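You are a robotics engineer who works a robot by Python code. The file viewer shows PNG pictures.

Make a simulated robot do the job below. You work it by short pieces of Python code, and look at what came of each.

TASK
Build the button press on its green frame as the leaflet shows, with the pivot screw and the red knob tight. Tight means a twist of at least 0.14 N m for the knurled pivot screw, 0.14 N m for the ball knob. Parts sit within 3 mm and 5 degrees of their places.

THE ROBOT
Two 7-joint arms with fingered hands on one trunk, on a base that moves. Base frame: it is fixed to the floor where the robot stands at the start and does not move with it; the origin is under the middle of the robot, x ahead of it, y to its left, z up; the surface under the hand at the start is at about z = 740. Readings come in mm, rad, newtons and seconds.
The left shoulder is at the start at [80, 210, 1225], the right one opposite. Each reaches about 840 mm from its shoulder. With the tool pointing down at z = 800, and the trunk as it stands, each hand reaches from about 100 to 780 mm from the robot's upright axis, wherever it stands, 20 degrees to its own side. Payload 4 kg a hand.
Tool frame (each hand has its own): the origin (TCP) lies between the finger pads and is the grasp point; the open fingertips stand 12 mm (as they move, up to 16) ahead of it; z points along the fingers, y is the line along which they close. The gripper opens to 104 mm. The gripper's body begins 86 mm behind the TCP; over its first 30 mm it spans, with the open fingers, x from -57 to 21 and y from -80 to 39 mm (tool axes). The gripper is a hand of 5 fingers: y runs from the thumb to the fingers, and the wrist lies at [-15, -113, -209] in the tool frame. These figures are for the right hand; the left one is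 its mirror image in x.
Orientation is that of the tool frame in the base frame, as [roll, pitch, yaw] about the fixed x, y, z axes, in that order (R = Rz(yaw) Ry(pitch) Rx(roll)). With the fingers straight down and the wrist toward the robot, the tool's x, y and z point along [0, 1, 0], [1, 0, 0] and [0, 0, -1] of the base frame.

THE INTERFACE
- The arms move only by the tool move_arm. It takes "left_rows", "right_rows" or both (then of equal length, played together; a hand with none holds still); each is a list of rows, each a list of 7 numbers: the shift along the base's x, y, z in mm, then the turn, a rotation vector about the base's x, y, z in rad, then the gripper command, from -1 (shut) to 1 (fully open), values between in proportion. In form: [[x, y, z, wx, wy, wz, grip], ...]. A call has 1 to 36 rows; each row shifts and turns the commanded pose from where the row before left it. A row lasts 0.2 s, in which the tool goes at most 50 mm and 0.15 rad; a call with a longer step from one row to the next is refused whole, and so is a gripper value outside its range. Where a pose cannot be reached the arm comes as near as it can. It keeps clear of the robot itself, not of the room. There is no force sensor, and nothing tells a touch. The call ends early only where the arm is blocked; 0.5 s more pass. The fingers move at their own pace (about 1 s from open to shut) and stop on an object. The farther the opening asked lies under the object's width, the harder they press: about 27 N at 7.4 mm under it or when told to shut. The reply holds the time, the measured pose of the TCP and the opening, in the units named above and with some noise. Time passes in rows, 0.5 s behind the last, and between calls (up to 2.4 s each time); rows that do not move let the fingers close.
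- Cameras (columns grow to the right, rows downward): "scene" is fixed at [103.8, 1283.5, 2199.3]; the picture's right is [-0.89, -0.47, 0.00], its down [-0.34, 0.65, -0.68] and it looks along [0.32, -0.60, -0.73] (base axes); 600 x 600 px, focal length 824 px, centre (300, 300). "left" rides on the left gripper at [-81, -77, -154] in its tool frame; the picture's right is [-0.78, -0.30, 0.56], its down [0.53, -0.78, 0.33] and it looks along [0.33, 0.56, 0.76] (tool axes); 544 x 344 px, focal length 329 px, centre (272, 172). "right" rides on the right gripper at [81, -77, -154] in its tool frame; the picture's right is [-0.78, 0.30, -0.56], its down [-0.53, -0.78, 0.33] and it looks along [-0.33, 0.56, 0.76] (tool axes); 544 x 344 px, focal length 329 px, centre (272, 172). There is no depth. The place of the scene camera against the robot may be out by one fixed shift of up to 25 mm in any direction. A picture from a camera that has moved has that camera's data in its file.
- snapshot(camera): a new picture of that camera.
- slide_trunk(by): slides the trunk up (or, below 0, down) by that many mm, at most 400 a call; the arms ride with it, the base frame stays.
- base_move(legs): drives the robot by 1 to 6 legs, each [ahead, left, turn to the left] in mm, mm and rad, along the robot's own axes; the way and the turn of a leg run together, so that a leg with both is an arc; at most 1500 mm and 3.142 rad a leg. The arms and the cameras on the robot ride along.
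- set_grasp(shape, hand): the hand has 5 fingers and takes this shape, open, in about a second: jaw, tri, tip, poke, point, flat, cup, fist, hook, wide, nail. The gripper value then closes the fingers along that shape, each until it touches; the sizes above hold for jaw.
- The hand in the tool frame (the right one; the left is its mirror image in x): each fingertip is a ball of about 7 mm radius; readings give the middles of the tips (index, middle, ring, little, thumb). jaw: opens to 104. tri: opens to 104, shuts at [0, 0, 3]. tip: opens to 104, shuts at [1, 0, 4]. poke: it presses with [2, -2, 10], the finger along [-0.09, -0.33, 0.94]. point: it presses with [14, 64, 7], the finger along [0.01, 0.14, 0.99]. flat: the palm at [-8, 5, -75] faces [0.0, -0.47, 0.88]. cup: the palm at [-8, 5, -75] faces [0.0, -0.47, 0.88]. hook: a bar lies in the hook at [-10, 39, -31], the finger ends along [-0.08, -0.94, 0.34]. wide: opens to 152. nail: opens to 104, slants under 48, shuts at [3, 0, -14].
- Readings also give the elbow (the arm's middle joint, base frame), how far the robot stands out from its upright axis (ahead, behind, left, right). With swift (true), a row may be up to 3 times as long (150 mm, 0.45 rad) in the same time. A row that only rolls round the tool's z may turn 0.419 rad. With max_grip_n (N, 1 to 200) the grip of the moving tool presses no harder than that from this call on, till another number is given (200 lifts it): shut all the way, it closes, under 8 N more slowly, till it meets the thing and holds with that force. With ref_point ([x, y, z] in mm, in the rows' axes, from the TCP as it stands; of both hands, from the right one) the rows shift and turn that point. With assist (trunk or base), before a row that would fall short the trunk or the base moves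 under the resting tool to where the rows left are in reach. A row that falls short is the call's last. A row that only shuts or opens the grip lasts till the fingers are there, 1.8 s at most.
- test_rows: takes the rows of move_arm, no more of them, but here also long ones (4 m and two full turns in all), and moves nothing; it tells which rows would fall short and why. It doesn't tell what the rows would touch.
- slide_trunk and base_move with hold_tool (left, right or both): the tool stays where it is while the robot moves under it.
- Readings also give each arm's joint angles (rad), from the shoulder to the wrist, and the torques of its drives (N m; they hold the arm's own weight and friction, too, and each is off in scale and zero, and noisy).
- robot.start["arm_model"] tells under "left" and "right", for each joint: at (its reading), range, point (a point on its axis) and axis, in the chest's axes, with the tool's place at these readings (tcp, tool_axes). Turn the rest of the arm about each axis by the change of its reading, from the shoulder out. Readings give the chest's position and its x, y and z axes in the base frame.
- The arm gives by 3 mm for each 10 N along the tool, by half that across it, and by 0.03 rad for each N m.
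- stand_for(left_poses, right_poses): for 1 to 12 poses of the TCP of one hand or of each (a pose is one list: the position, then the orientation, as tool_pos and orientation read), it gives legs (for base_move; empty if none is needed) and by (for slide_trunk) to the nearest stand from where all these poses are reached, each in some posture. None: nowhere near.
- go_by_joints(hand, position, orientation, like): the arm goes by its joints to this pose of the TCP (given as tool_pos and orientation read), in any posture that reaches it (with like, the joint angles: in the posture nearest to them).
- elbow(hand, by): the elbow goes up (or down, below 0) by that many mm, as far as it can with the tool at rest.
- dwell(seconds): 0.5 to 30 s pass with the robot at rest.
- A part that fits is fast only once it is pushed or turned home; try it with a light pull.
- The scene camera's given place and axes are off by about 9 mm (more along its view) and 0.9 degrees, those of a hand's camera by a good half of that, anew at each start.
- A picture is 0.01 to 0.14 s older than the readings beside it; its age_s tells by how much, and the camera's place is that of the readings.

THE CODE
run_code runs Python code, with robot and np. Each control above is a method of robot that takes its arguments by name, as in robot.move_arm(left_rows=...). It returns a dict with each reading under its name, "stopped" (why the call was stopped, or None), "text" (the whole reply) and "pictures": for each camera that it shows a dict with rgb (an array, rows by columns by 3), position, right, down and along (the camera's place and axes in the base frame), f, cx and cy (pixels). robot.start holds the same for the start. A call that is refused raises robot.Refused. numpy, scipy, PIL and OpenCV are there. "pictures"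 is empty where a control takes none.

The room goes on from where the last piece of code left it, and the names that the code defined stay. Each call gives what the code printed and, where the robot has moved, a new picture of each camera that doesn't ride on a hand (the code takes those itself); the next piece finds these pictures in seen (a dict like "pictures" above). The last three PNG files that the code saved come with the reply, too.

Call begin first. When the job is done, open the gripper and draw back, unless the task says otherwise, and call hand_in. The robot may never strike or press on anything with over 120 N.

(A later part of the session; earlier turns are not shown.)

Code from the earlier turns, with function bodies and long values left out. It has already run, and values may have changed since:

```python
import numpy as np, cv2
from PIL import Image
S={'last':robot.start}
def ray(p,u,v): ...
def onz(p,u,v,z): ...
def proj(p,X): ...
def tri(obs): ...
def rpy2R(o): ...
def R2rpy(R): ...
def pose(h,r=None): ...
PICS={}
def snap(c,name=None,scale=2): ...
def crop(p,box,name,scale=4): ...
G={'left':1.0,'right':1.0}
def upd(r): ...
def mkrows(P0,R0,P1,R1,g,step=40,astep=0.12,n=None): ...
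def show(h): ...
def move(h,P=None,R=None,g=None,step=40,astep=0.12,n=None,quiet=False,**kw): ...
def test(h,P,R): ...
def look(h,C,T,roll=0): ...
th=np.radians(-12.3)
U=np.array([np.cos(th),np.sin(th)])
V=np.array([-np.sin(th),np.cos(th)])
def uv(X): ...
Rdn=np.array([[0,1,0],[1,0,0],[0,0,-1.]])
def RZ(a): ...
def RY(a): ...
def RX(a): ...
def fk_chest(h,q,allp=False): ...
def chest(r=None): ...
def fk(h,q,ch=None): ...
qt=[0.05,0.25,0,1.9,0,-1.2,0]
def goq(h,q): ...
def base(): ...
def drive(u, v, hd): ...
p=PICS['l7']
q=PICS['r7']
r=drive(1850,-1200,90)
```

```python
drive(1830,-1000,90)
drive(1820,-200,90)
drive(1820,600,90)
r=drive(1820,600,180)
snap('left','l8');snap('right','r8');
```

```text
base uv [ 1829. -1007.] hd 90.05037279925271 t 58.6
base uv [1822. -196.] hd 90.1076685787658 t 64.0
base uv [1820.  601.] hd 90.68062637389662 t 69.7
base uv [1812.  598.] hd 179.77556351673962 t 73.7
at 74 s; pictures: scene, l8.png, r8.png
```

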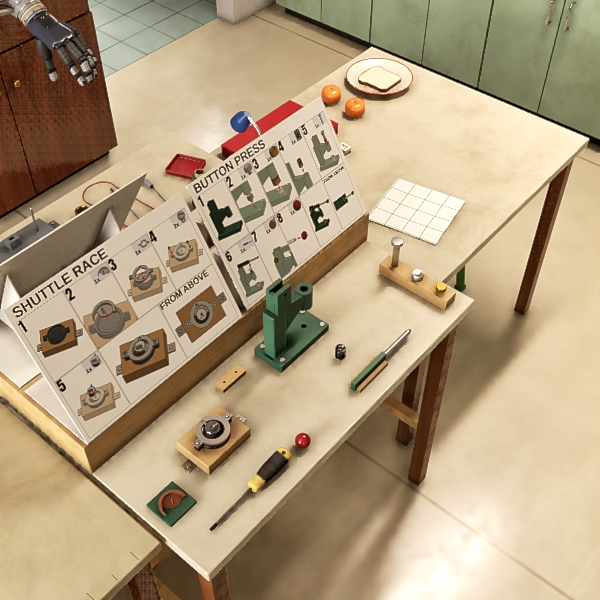

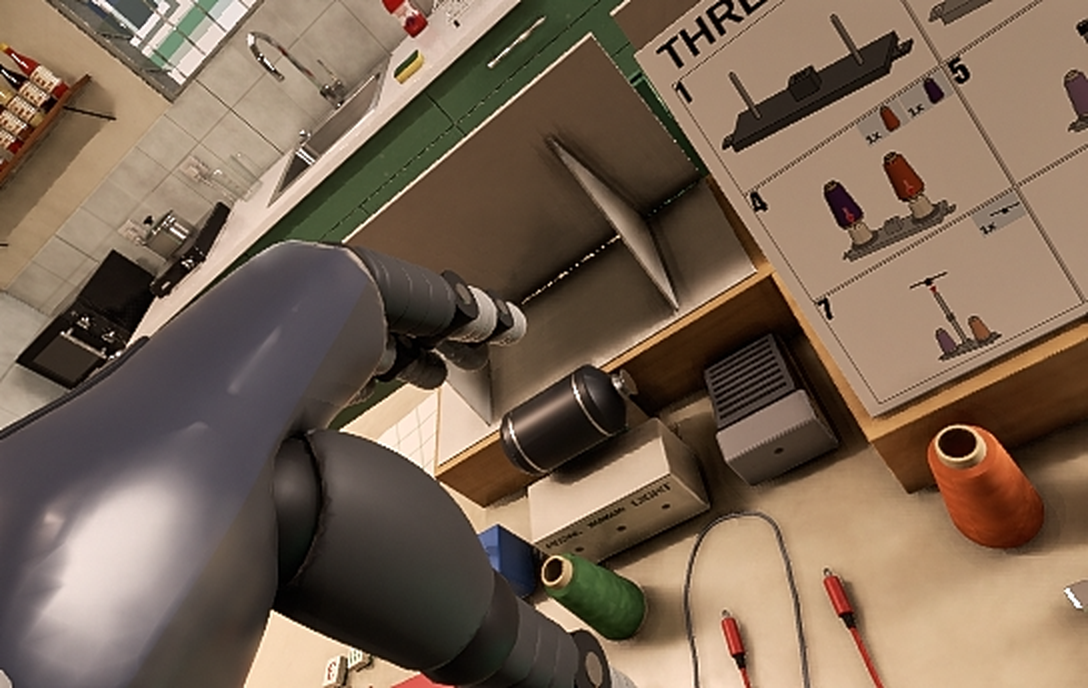

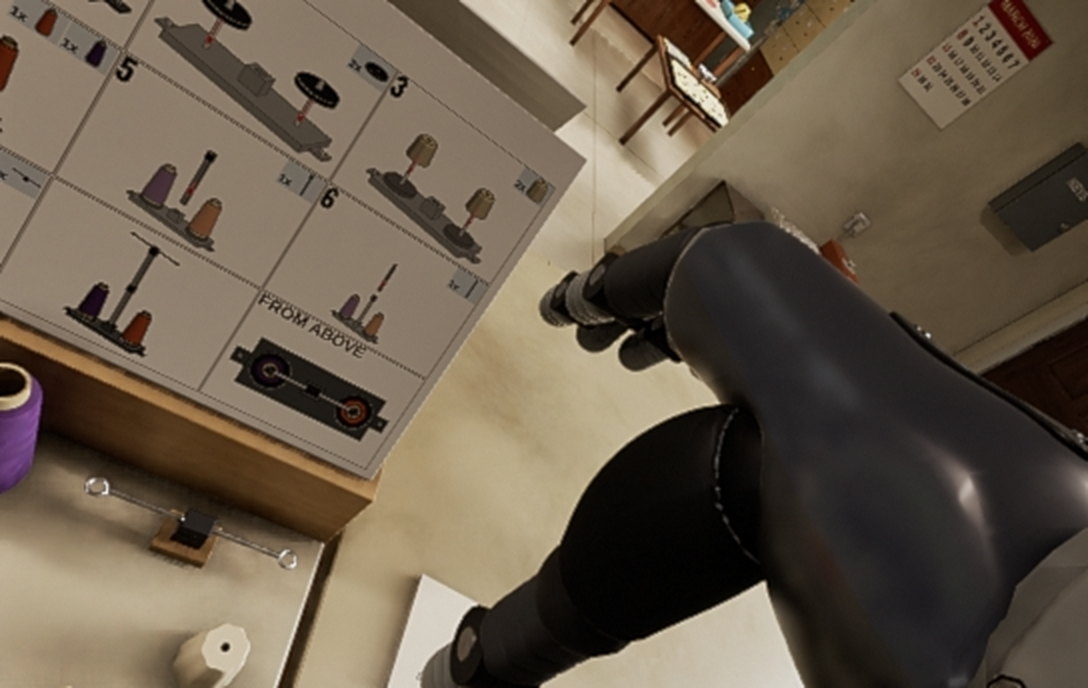

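```python
upd(robot.slide_trunk(by=-110));show('left')
col=np.array([1326,136,828.])
Rf=RZ(180-12.3)   # robot axes at the far side
R=Rf@Rdn
P=col+Rf@[-20,50,170]
print(test('left',P,R))
move('left',P,R);p=snap('left','l9');print(proj(p,col)*2)
P=col+Rf@[-60,-10,110]
move('left',P,R);p=snap('left','l10');print(proj(p,col)*2)
```

```text
left pos [1321.2, 105.9, 1071.5] ori [2.84, 0.0, -1.742] gap 103.7 q [0.047, 0.25, -0.002, 1.908, -0.003, -1.208, 0.003] t 75.6
every row is in reach
left fingertips at the last pose, as now bent (base frame): [[1278.0, 99.0, 994.0], [1274.0, 83.0, 993.0], [1269.0, 67.0, 997.0], [1269.0, 51.0, 1016.0], [1391.0, 69.0, 995.0]]
left pos [1334.1, 82.8, 997.9] ori [3.141, 0.0, -1.789] gap 103.7 q [0.105, 0.311, 0.024, 1.705, 0.072, -1.372, -0.12] t 77.2
  err [-0.789 -0.087 -0.1  ] [ 0.     0.001 -0.004]
[814.359 447.181]
left pos [1385.8, 135.2, 939.5] ori [3.14, 0.0, -1.781] gap 103.7 q [-0.021, 0.098, -0.056, 1.737, -0.052, -1.189, 0.094] t 78.2
  err [-0.953  2.211  1.5  ] [0.    0.002 0.004]
[615.243 407.419]
at 78 s; pictures: scene, l9.png, l10.png
```

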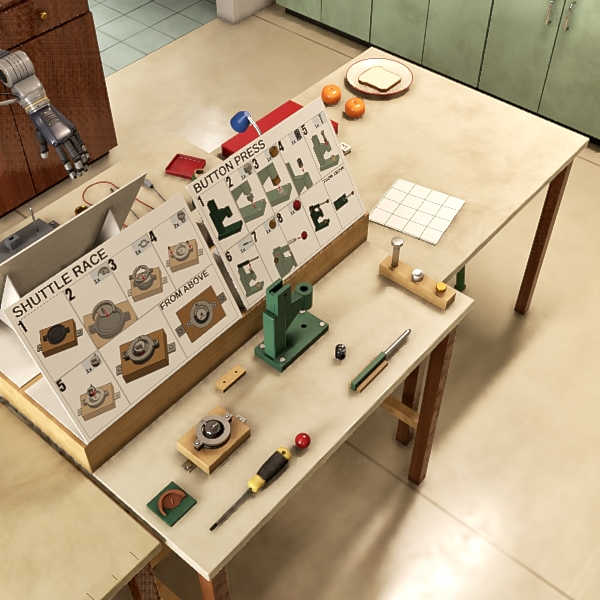

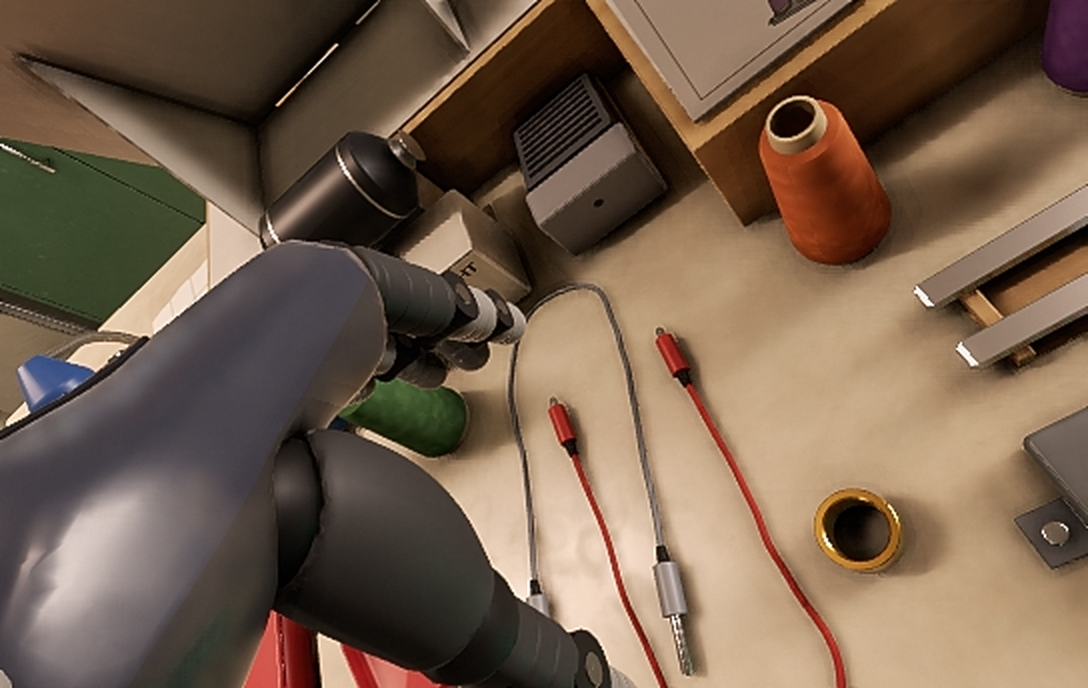

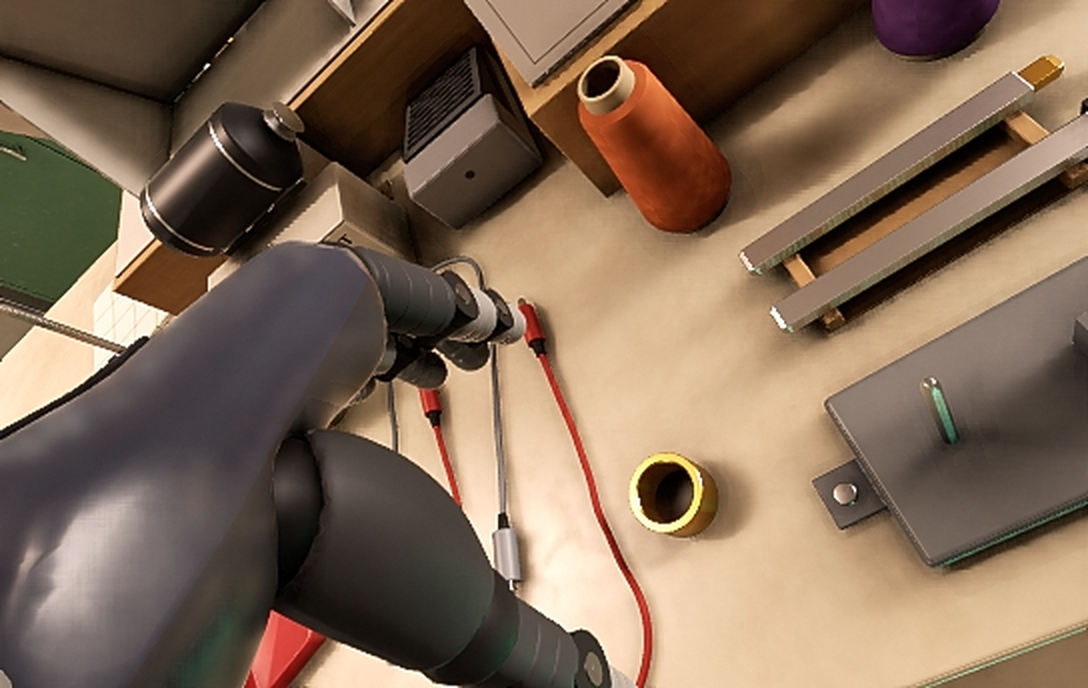

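```python
a,b=PICS['l9'],PICS['l10']
def T2(*obs,s=2):
    return tri([(PICS[n] if isinstance(n,str) else n,u/s-0.0,v/s-0.0) for n,u,v in obs])
print(T2(('l9',857.5,529.5),('l10',667,492)))
print('bolt',T2(('l9',1055,533),('l10',845,493)))
print('tab',T2(('l9',1014,518),('l10',811,481)))
print('riser',T2(('l9',744,226),('l10',608,197)))
crop(a,(395,235,465,295),'c1',12);crop(b,(300,215,370,275),'c2',12)
```

```text
(array([1356.777,  122.181,  786.774]), [array([-0.1,  0.1]), array([ 0. , -0.1])])
bolt (array([1404.664,  184.412,  770.822]), [array([-0. ,  0.1]), array([ 0. , -0.1])])
tab (array([1391.027,  177.11 ,  770.333]), [array([-0.1,  0.5]), array([ 0.1, -0.5])])
riser (array([1162.125,  202.736,  760.281]), [array([-0., -0.]), array([-0.,  0.])])
at 78 s; pictures: c1.png, c2.png
```

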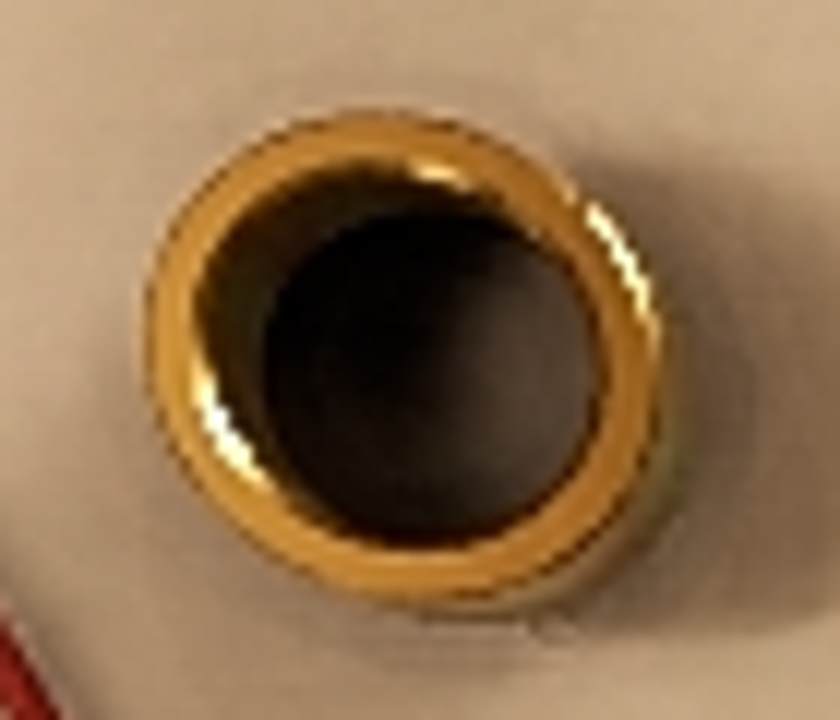

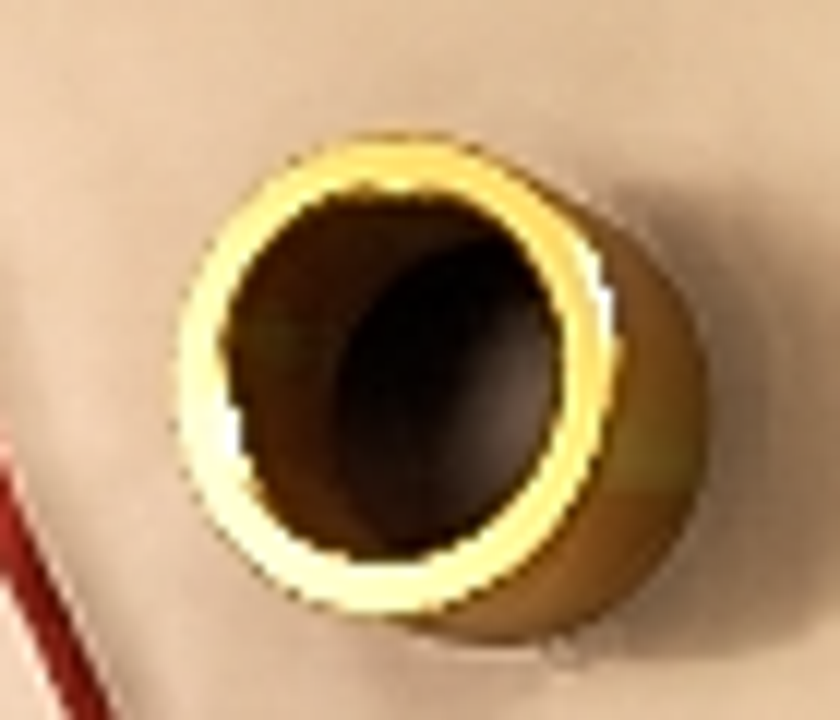

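```python
col=np.array([1356.8,122.2,787.])
move('left',col+Rf@[-110,110,110],Rf@RZ(-15)@RY(-20)@Rdn);p=snap('left','l11');print(proj(p,col)*2)
move('left',col+Rf@[-10,0,70],Rf@Rdn);p=snap('left','l12');print(proj(p,col)*2)
```

```text
left pos [1439.4, -9.0, 897.0] ori [2.798, -0.002, -2.047] gap 103.7 q [0.23, -0.241, 0.422, 1.695, 1.025, -0.967, -1.257] t 79.6
  err [-1.442 -0.292  0.   ] [-0.004 -0.004  0.   ]
[780.382 287.046]
left pos [1368.3, 115.0, 855.0] ori [3.139, 0.0, -1.786] gap 103.8 q [0.017, 0.087, -0.012, 1.461, 0.002, -0.894, 0.0] t 81.0
  err [ 1.73 -5.07 -2.  ] [ 0.001  0.003 -0.001]
[639.414 465.704]
at 81 s; pictures: scene, l11.png, l12.png
```

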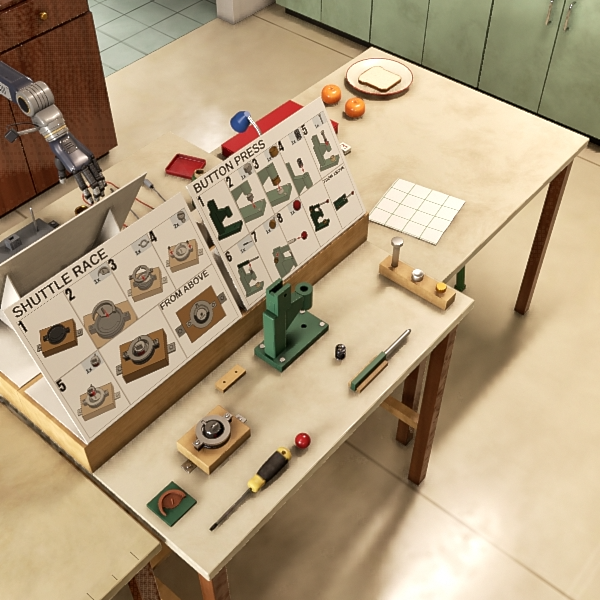

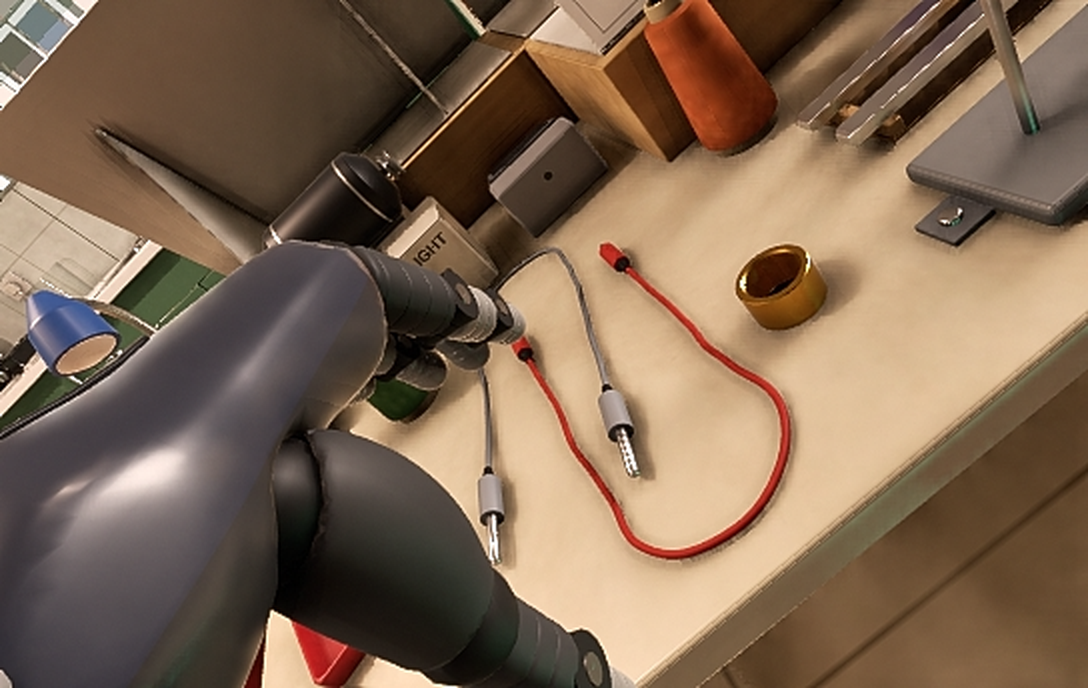

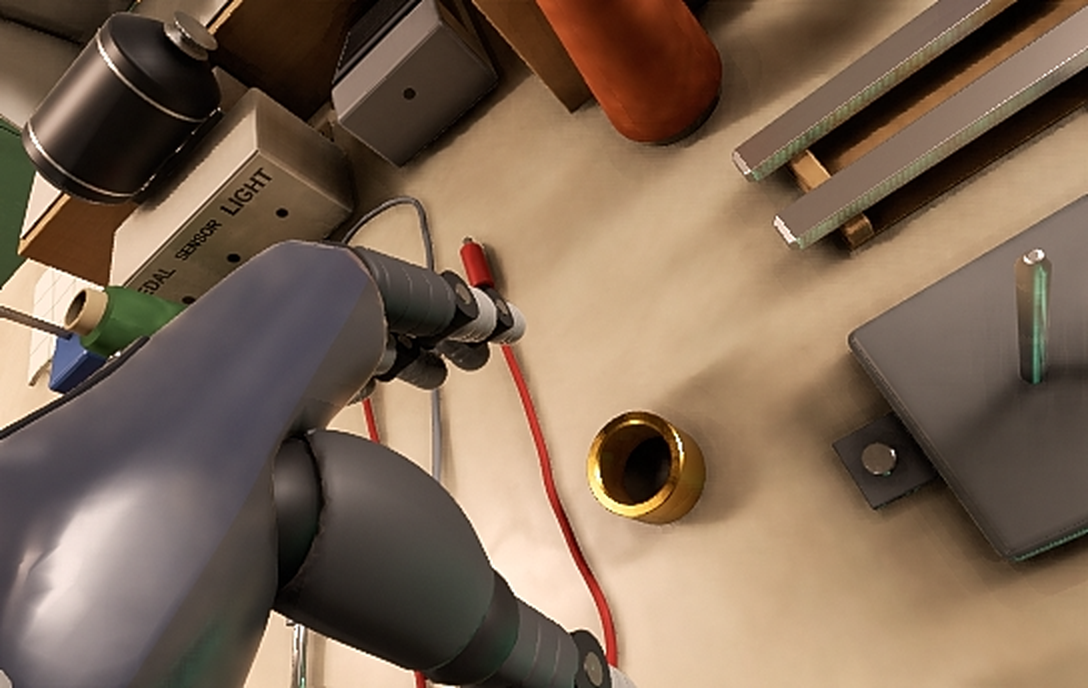

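```python
X,e=T2(('l9',857.5,529.5),('l10',667,492),('l11',773.5,271),('l12',635.5,465));print(X,e)
print('bolt',T2(('l9',1055,533),('l10',845,493),('l11',951,216),('l12',880,459)))
print('tab',T2(('l9',1014,518),('l10',811,481),('l11',915,225),('l12',832,442)))
print('riser',T2(('l9',744,226),('l10',608,197),('l11',670,162),('l12',573,114)))
print('hole',T2(('l9',599,202),('l10',469,174),('l11',547,176),('l12',409,94)))
def circ(c,r,n=(0,0,1),k=48):
    n=np.array(n,float);n/=np.linalg.norm(n);a=np.cross(n,[1,0,0.] if abs(n[0])<0.9 else [0,1.,0]);a/=np.linalg.norm(a);b=np.cross(n,a)
    t=np.linspace(0,2*np.pi,k+1);return np.array(c)+r*(np.outer(np.cos(t),a)+np.outer(np.sin(t),b))
def overlay(p,curves,name=None,center=None,half=(45,35),scale=12,pj=None):
    pj=pj or proj
    if center is None:center=pj(p,np.mean(curves[0],0))
    x0=int(center[0]-half[0]);y0=int(center[1]-half[1])
    im=Image.fromarray(p['rgb']).crop((x0,y0,x0+2*half[0],y0+2*half[1]));im=np.array(im.resize((im.width*scale,im.height*scale),Image.BICUBIC))
    cols=[(0,255,255),(255,0,255),(0,255,0),(255,255,0),(255,80,80),(80,80,255)]
    for i,c in enumerate(curves):
        uvp=(pj(p,np.array(c))-[x0,y0])*scale
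        if len(uvp)==1: cv2.drawMarker(im,tuple(map(int,uvp[0])),cols[i%6],cv2.MARKER_CROSS,14,1)
        else: cv2.polylines(im,[np.round(uvp*16).astype(np.int32)],False,cols[i%6],1,cv2.LINE_AA,4)
    if name:Image.fromarray(im).save(name+'.png')
    return im
def tile(ims,name,cols=2):
    h=max(i.shape[0] for i in ims);w=max(i.shape[1] for i in ims);rows=(len(ims)+cols-1)//cols
    out=np.zeros((rows*h,cols*w,3),np.uint8)
    for k,i in enumerate(ims):out[(k//cols)*h:(k//cols)*h+i.shape[0],(k%cols)*w:(k%cols)*w+i.shape[1]]=i
    Image.fromarray(out).save(name+'.png')
tile([overlay(PICS[n],[circ(X,18),circ(X,14),circ(X-[0,0,22],18)],scale=8) for n in ['l9','l10','l11','l12']],'c1')
```

```text
[1359.815  123.673  797.963] [array([1.3, 0.3]), array([-1.9, -0.5]), array([1.8, 0.5]), array([-1.2, -0.8])]
bolt (array([1405.644,  184.055,  780.811]), [array([ 1. , -0.1]), array([-1.8, -0.7]), array([ 2.7, -0.2]), array([-2.1,  0. ])])
tab (array([1392.178,  177.084,  779.51 ]), [array([0.9, 0.3]), array([-1.5, -1.3]), array([ 2.3, -0.1]), array([-1.8,  0.5])])
riser (array([1170.601,  201.682,  771.739]), [array([ 0.7, -0.1]), array([-1.5, -0.5]), array([1.2, 0.3]), array([-0.6,  0. ])])
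hole (array([1093.318,  145.15 ,  807.472]), [array([-0.5,  0.1]), array([-0.8, -0.3]), array([ 0.9, -0.1]), array([0.1, 0.3])])
at 81 s; pictures: c1.png
```

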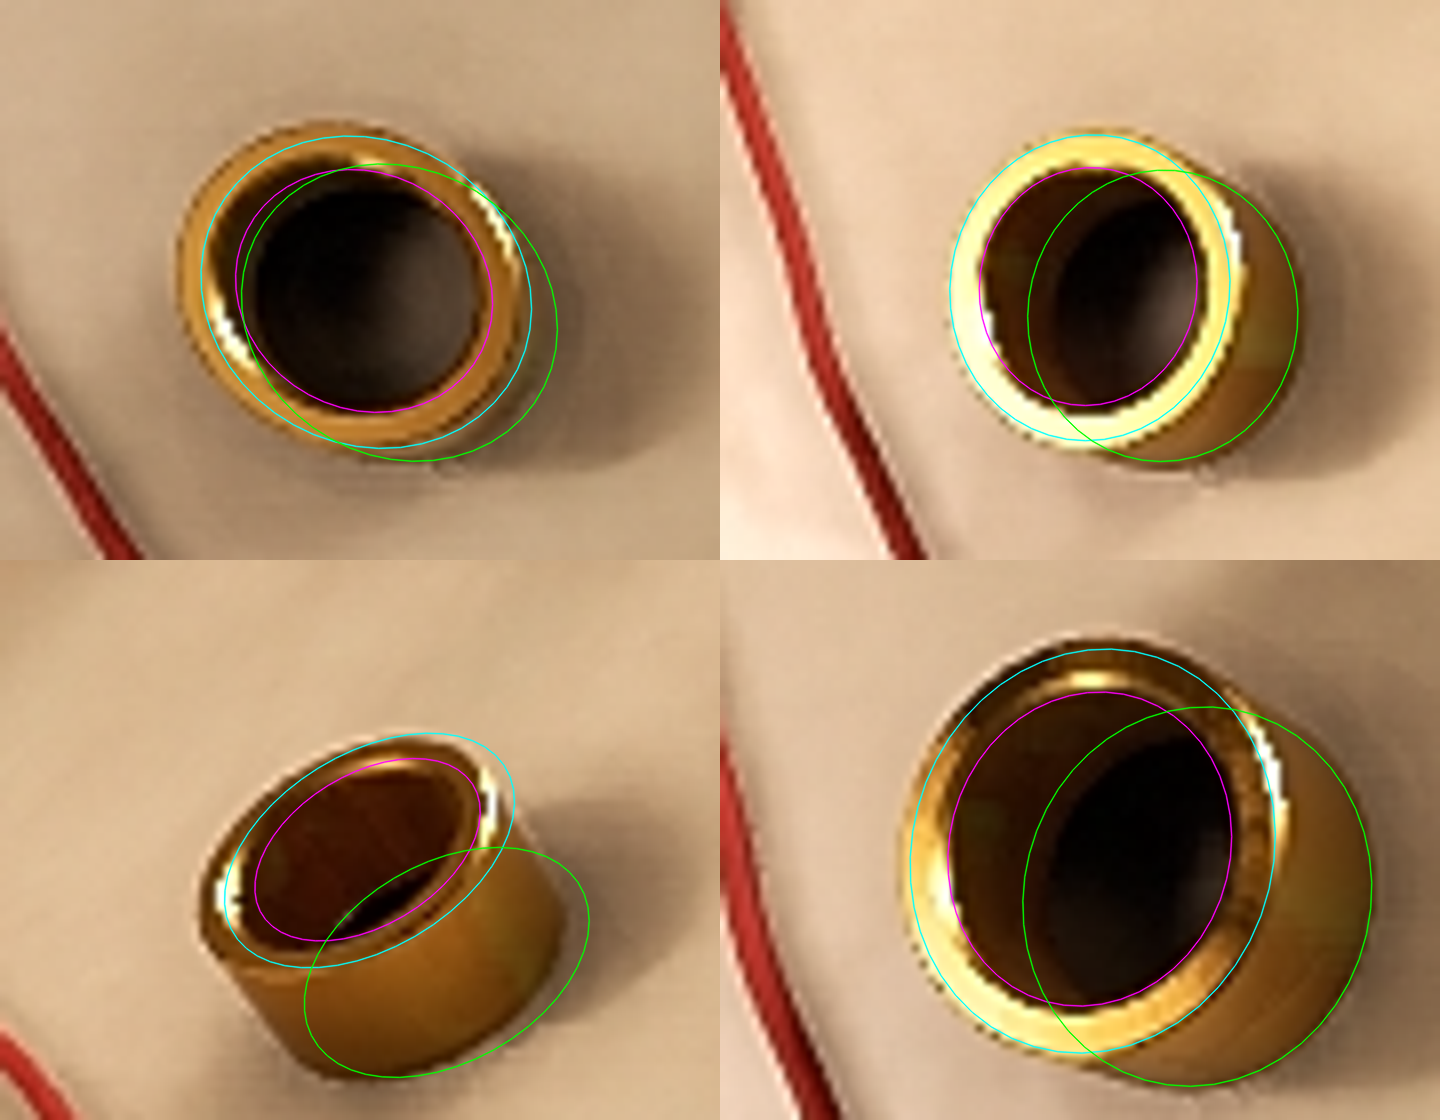

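```python
def grip(h,g,**kw):
    G[h]=g;r=upd(robot.move_arm(**{h+'_rows':[[0,0,0,0,0,0,g]]},**kw));return r
def tips(h):return np.array(S['last'][h+'_fingertips'])
ps=[robot.snapshot(camera='left')['pictures']['left'] for i in range(4)]
for p in ps:print(p['position'],p['along'],p['right'])
upd(robot.set_grasp(shape='tri',hand='left'))
for g in [1,0.3,0,-0.3,-0.5,-0.7,-1,0.3]:
    grip('left',g);print(g,S['last']['left_finger_gap'],S['last']['left_fingertips'],S['last']['left_tool_pos'])
snap('left','l13');
```

```text
[1463.2  179.2 1007.6] [-0.619 -0.206 -0.758] [ 0.453  0.695 -0.559]
[1463.2  179.2 1007.6] [-0.619 -0.206 -0.758] [ 0.453  0.695 -0.559]
[1463.2  179.2 1007.6] [-0.619 -0.206 -0.758] [ 0.453  0.695 -0.559]
[1463.2  179.2 1007.6] [-0.619 -0.206 -0.758] [ 0.453  0.695 -0.559]
1 102.1 [[-8.3, 57.5, 3.4], [9.2, 58.2, 3.7], [24.9, -6.6, -55.1], [37.0, -8.1, -61.6], [-0.1, -60.4, 2.1]] [1367.9, 114.8, 854.7]
0.3 66.1 [[-9.5, 39.2, 3.6], [8.8, 39.8, 4.1], [24.9, -6.6, -55.1], [35.8, -8.1, -61.2], [-0.6, -40.8, 2.8]] [1367.8, 114.8, 854.7]
0 51.0 [[-9.2, 33.0, 3.9], [9.1, 33.2, 4.7], [25.0, -7.1, -56.5], [35.9, -8.4, -61.3], [0.9, -32.4, 2.7]] [1367.8, 114.8, 854.7]
-0.3 34.6 [[-9.5, 25.3, 4.6], [9.3, 24.6, 3.7], [24.8, -7.9, -54.5], [35.9, -8.4, -61.3], [0.2, -25.2, 3.3]] [1367.8, 114.8, 854.7]
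-0.5 24.1 [[-8.2, 18.1, 3.8], [8.9, 20.0, 4.2], [25.8, -6.8, -55.8], [35.9, -8.4, -61.3], [-0.7, -19.8, 3.1]] [1367.8, 114.8, 854.7]
-0.7 12.6 [[-9.6, 12.0, 4.3], [8.9, 12.5, 2.8], [25.8, -6.8, -55.8], [35.9, -8.4, -61.3], [-0.2, -10.4, 1.8]] [1367.8, 114.8, 854.7]
-1 0.0 [[-9.0, 3.1, 4.3], [8.5, 1.3, 2.9], [25.3, -5.9, -56.8], [36.1, -8.4, -64.7], [-0.1, -2.6, 1.5]] [1367.8, 114.8, 854.7]
0.3 66.8 [[-7.7, 41.3, 3.5], [7.9, 40.6, 4.1], [24.7, -7.1, -55.3], [36.1, -8.0, -62.1], [0.3, -41.7, 3.6]] [1367.8, 114.8, 854.7]
at 90 s; pictures: scene, l13.png
```

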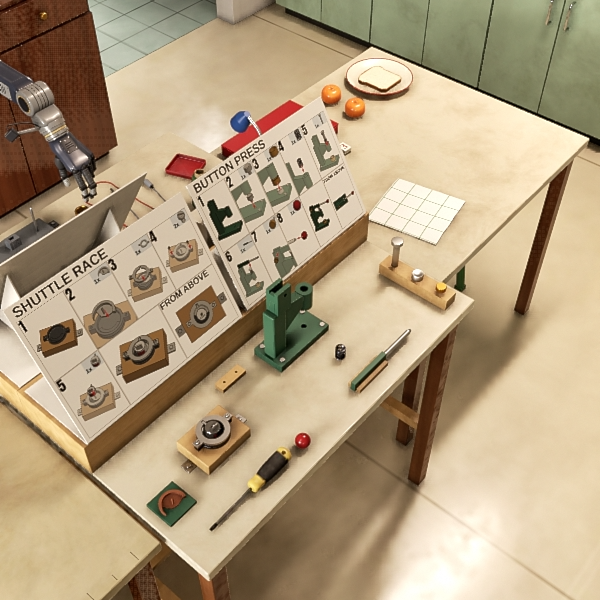

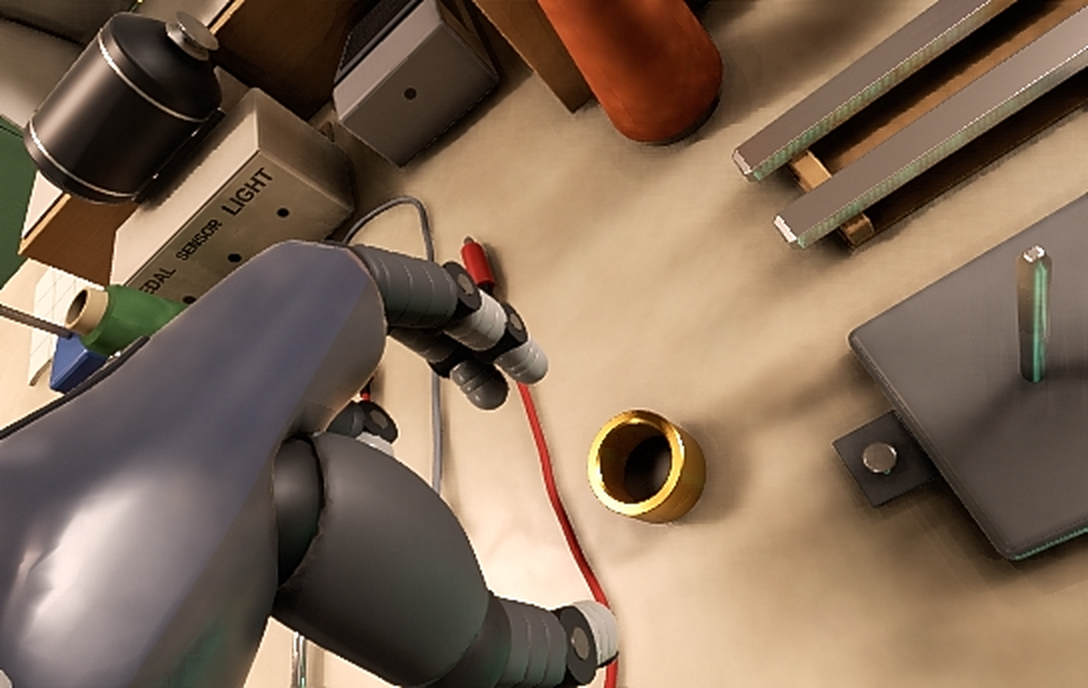

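```python
col=X.copy()
R=Rf@Rdn
move('left',col+[0,0,30],R)
move('left',col+[0,0,30],R)
move('left',np.r_[col[:2],794],R,step=12)
snap('left','l13');
```

```text
left pos [1362.5, 124.3, 825.3] ori [-3.133, 0.0, -1.786] gap 67.1 q [0.002, 0.124, -0.023, 1.332, -0.016, -0.815, 0.031] t 91.0
  err [ 2.685  0.627 -2.663] [-0.002 -0.008 -0.001]
left pos [1359.5, 126.1, 830.2] ori [3.136, 0.0, -1.786] gap 67.1 q [0.002, 0.124, -0.023, 1.339, -0.016, -0.81, 0.031] t 91.5
  err [-0.315  2.427  2.237] [ 0.001  0.005 -0.001]
left pos [1358.2, 121.9, 794.4] ori [3.141, 0.001, -1.782] gap 67.1 q [0.005, 0.136, -0.019, 1.208, -0.016, -0.696, 0.031] t 92.7
  err [-1.615 -1.773  0.4  ] [0.001 0.    0.003]
at 93 s; pictures: scene, l13.png
```

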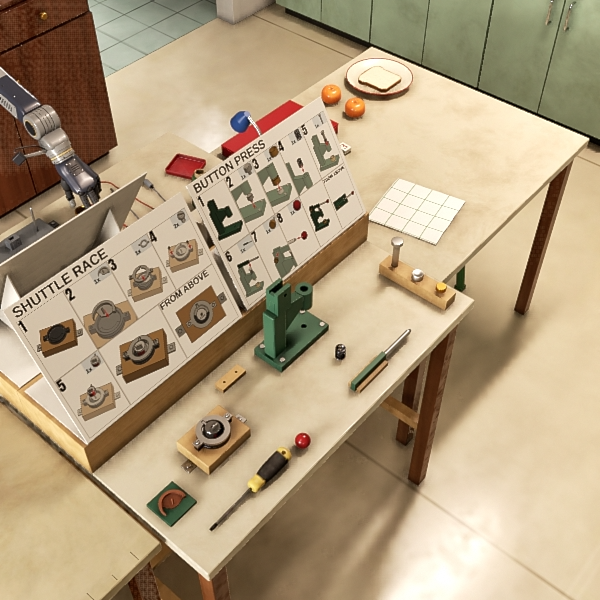

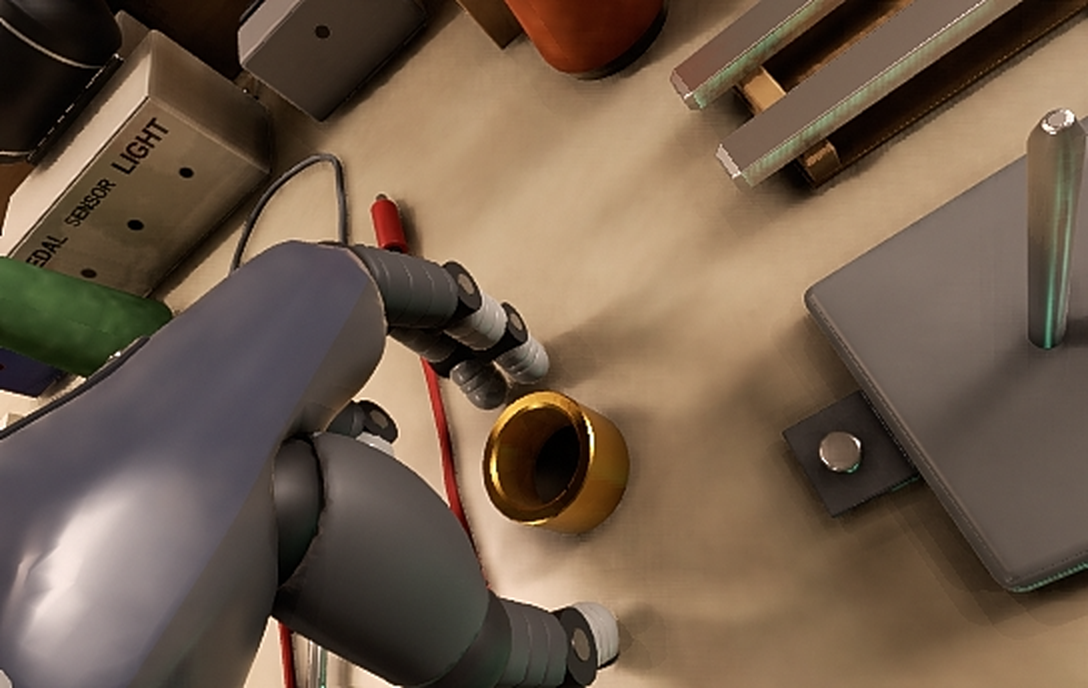

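```python
p=PICS['l13'];P,R=p['tool']
tp=tips('left')@R.T+P
def ball(p,c,r):return circ(c,r,c-p['position'])
overlay(p,[circ(X,18.5),circ(X-[0,0,22],18.5),ball(p,tp[0],7),ball(p,tp[1],7),ball(p,tp[4],7)],'c1',half=(70,100),scale=5)
X2,e=T2(('l9',855.5,529),('l10',667,492),('l11',773.5,271),('l12',635.5,465),('l13',535.5,458));print(X2,e)
print(R.T@(onz(p,535.5/2,458/2,798)-P))
```

```text
[1359.385  123.522  798.142] [array([1.8, 0.3]), array([-2.3, -0.8]), array([1.2, 0.4]), array([-1.8, -1.2]), array([1.5, 1.4])]
[-1.126  0.478 -3.599]
at 93 s; pictures: c1.png
```

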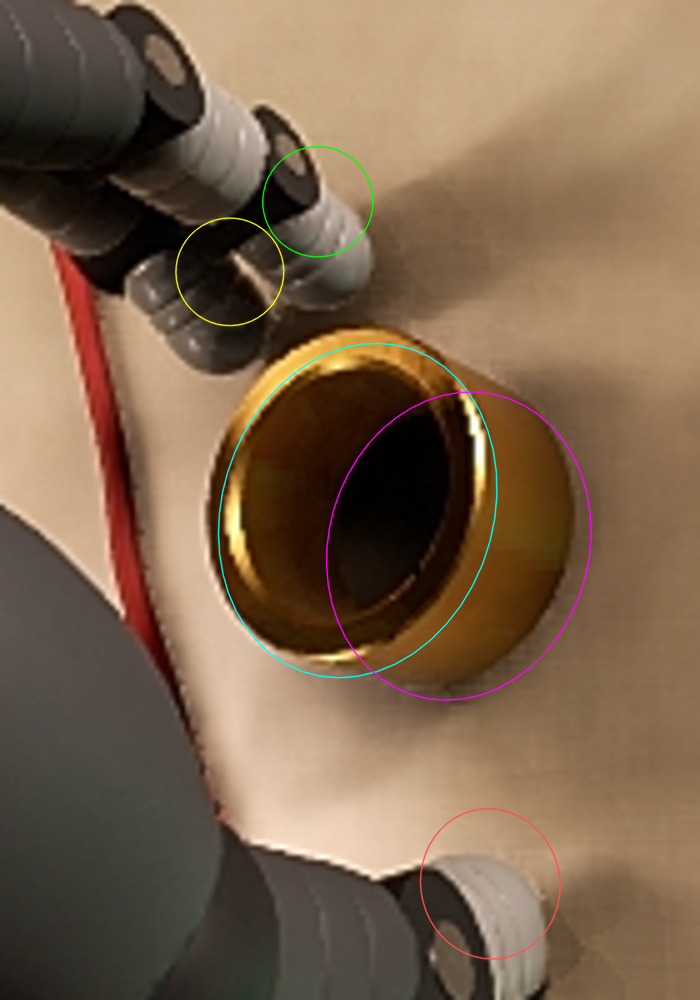

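```python
P,R=pose('left')
move('left',P+R@[-3,4,0],R)
grip('left',-1,max_grip_n=12)
print(S['last']['left_finger_gap'],tips('left'))
snap('left','l14');
P,R=pose('left')
move('left',P+[0,0,60],R,step=12)
print(S['last']['left_finger_gap'],tips('left'))
snap('left','l15');
```

```text
left pos [1354.8, 127.6, 794.0] ori [3.139, -0.001, -1.782] gap 67.1 q [-0.003, 0.15, -0.023, 1.194, -0.028, -0.696, 0.051] t 93.2
  err [-0.118  1.928 -0.405] [-0.002  0.002  0.   ]
30.8 [[ -8.9  21.9   3.6]
 [  9.2  19.5   3.3]
 [ 24.2  -6.6 -60.9]
 [ 35.8  -6.7 -67.7]
 [  0.4 -23.6   2.9]]
left pos [1356.0, 127.6, 853.7] ori [3.139, 0.001, -1.782] gap 30.7 q [-0.002, 0.136, -0.023, 1.408, -0.021, -0.895, 0.044] t 96.9
  err [ 1.   0.2 -0.3] [0. 0. 0.]
30.7 [[ -8.9  21.9   3.6]
 [  9.2  19.5   3.3]
 [ 24.7  -4.9 -65.5]
 [ 37.3  -5.8 -71.3]
 [  0.4 -23.6   2.9]]
at 97 s; pictures: scene, l14.png, l15.png
```

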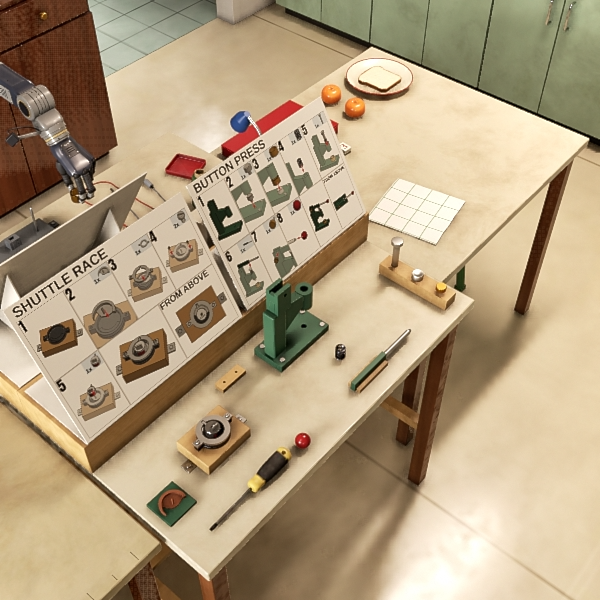

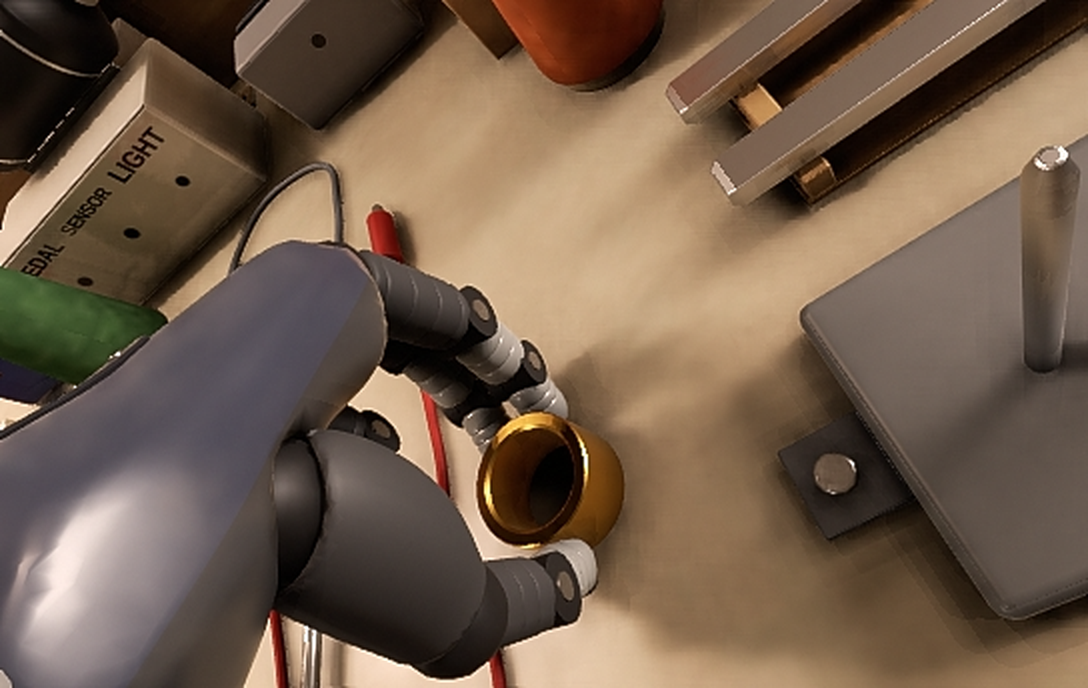

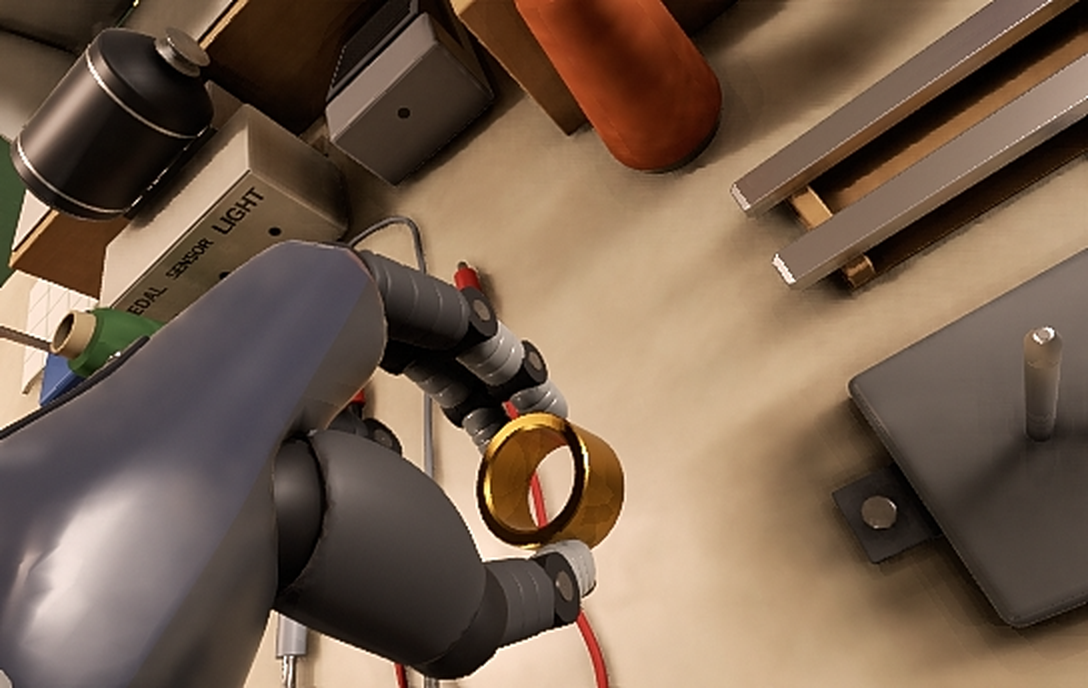

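```python
P,R=pose('left')
move('left',P+[0,0,110],R,step=25)
P,R,pts=fk('left',qt)
move('left',P,R,step=25)
upd(robot.slide_trunk(by=100))
print(S['last']['left_finger_gap'],S['last']['stands out'])
drive(1820,598,270)
drive(1820,-200,270)
drive(1840,-1230,270)
snap('left','l15');print(S['last']['left_finger_gap'])
```

```text
left pos [1354.1, 124.9, 963.4] ori [3.141, 0.001, -1.782] gap 30.7 q [0.0, 0.22, -0.019, 1.693, -0.014, -1.265, 0.03] t 98.3
  err [-1.9 -2.7 -0.3] [-0.    -0.002 -0.   ]
left pos [1324.3, 105.4, 1072.1] ori [2.841, -0.001, -1.739] gap 30.7 q [0.037, 0.239, 0.007, 1.92, -0.009, -1.21, 0.005] t 99.7
  err [3.839 0.618 0.107] [-0.    -0.004  0.002]
31.7 [615.0, 270.0, 278.0, 281.0]
base uv [1826.  599.] hd -89.22812129718189 t 106.2
base uv [1821. -198.] hd -89.74378331279961 t 112.1
base uv [ 1846. -1229.] hd -89.51460019474729 t 118.9
30.8
at 119 s; pictures: scene, l15.png
```

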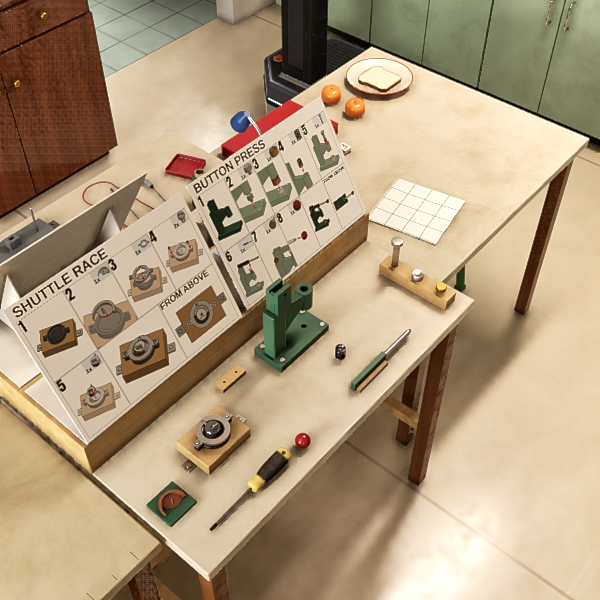

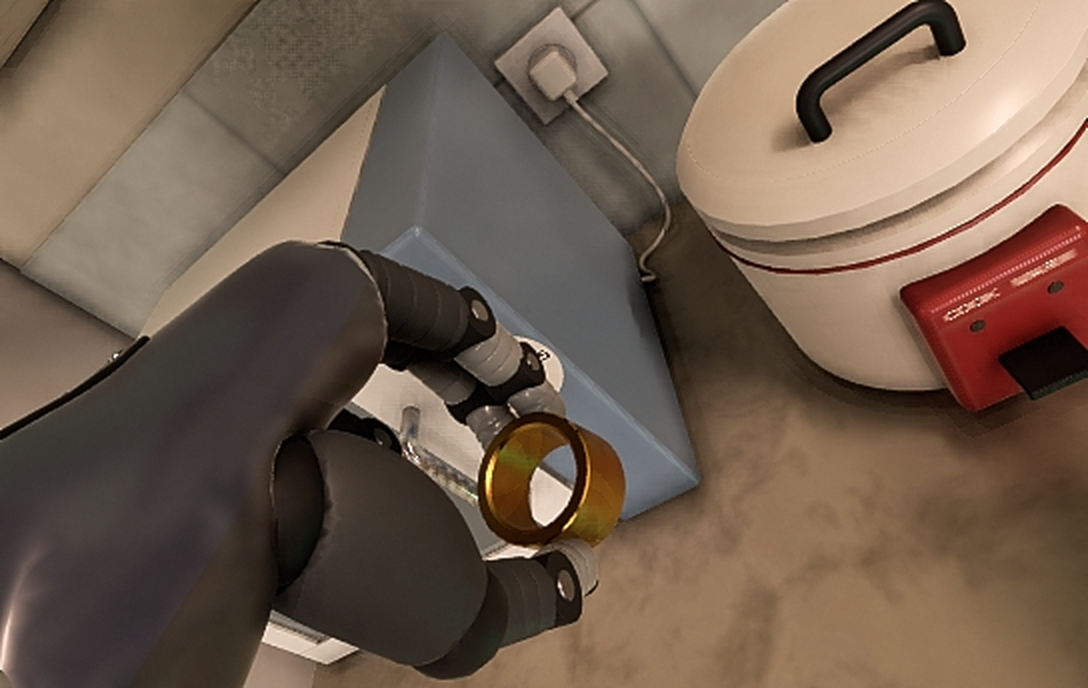

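```python
drive(1840,-980,270)
drive(1840,-980,0)
drive(1840,-1235,0)
drive(900,-1240,0)
drive(0,-1240,0)
snap('left','l15');snap('right','r15');print(S['last']['left_finger_gap'])
```

```text
base uv [1843. -979.] hd -90.20214954890427 t 121.6
base uv [1835. -979.] hd 0.8408440973835363 t 126.1
base uv [ 1844. -1244.] hd -0.2477757133650273 t 128.6
base uv [  923. -1232.] hd -0.9926208470350981 t 133.8
base uv [   14. -1242.] hd 0.5543651998181259 t 139.4
30.4
at 139 s; pictures: scene, l15.png, r15.png
```

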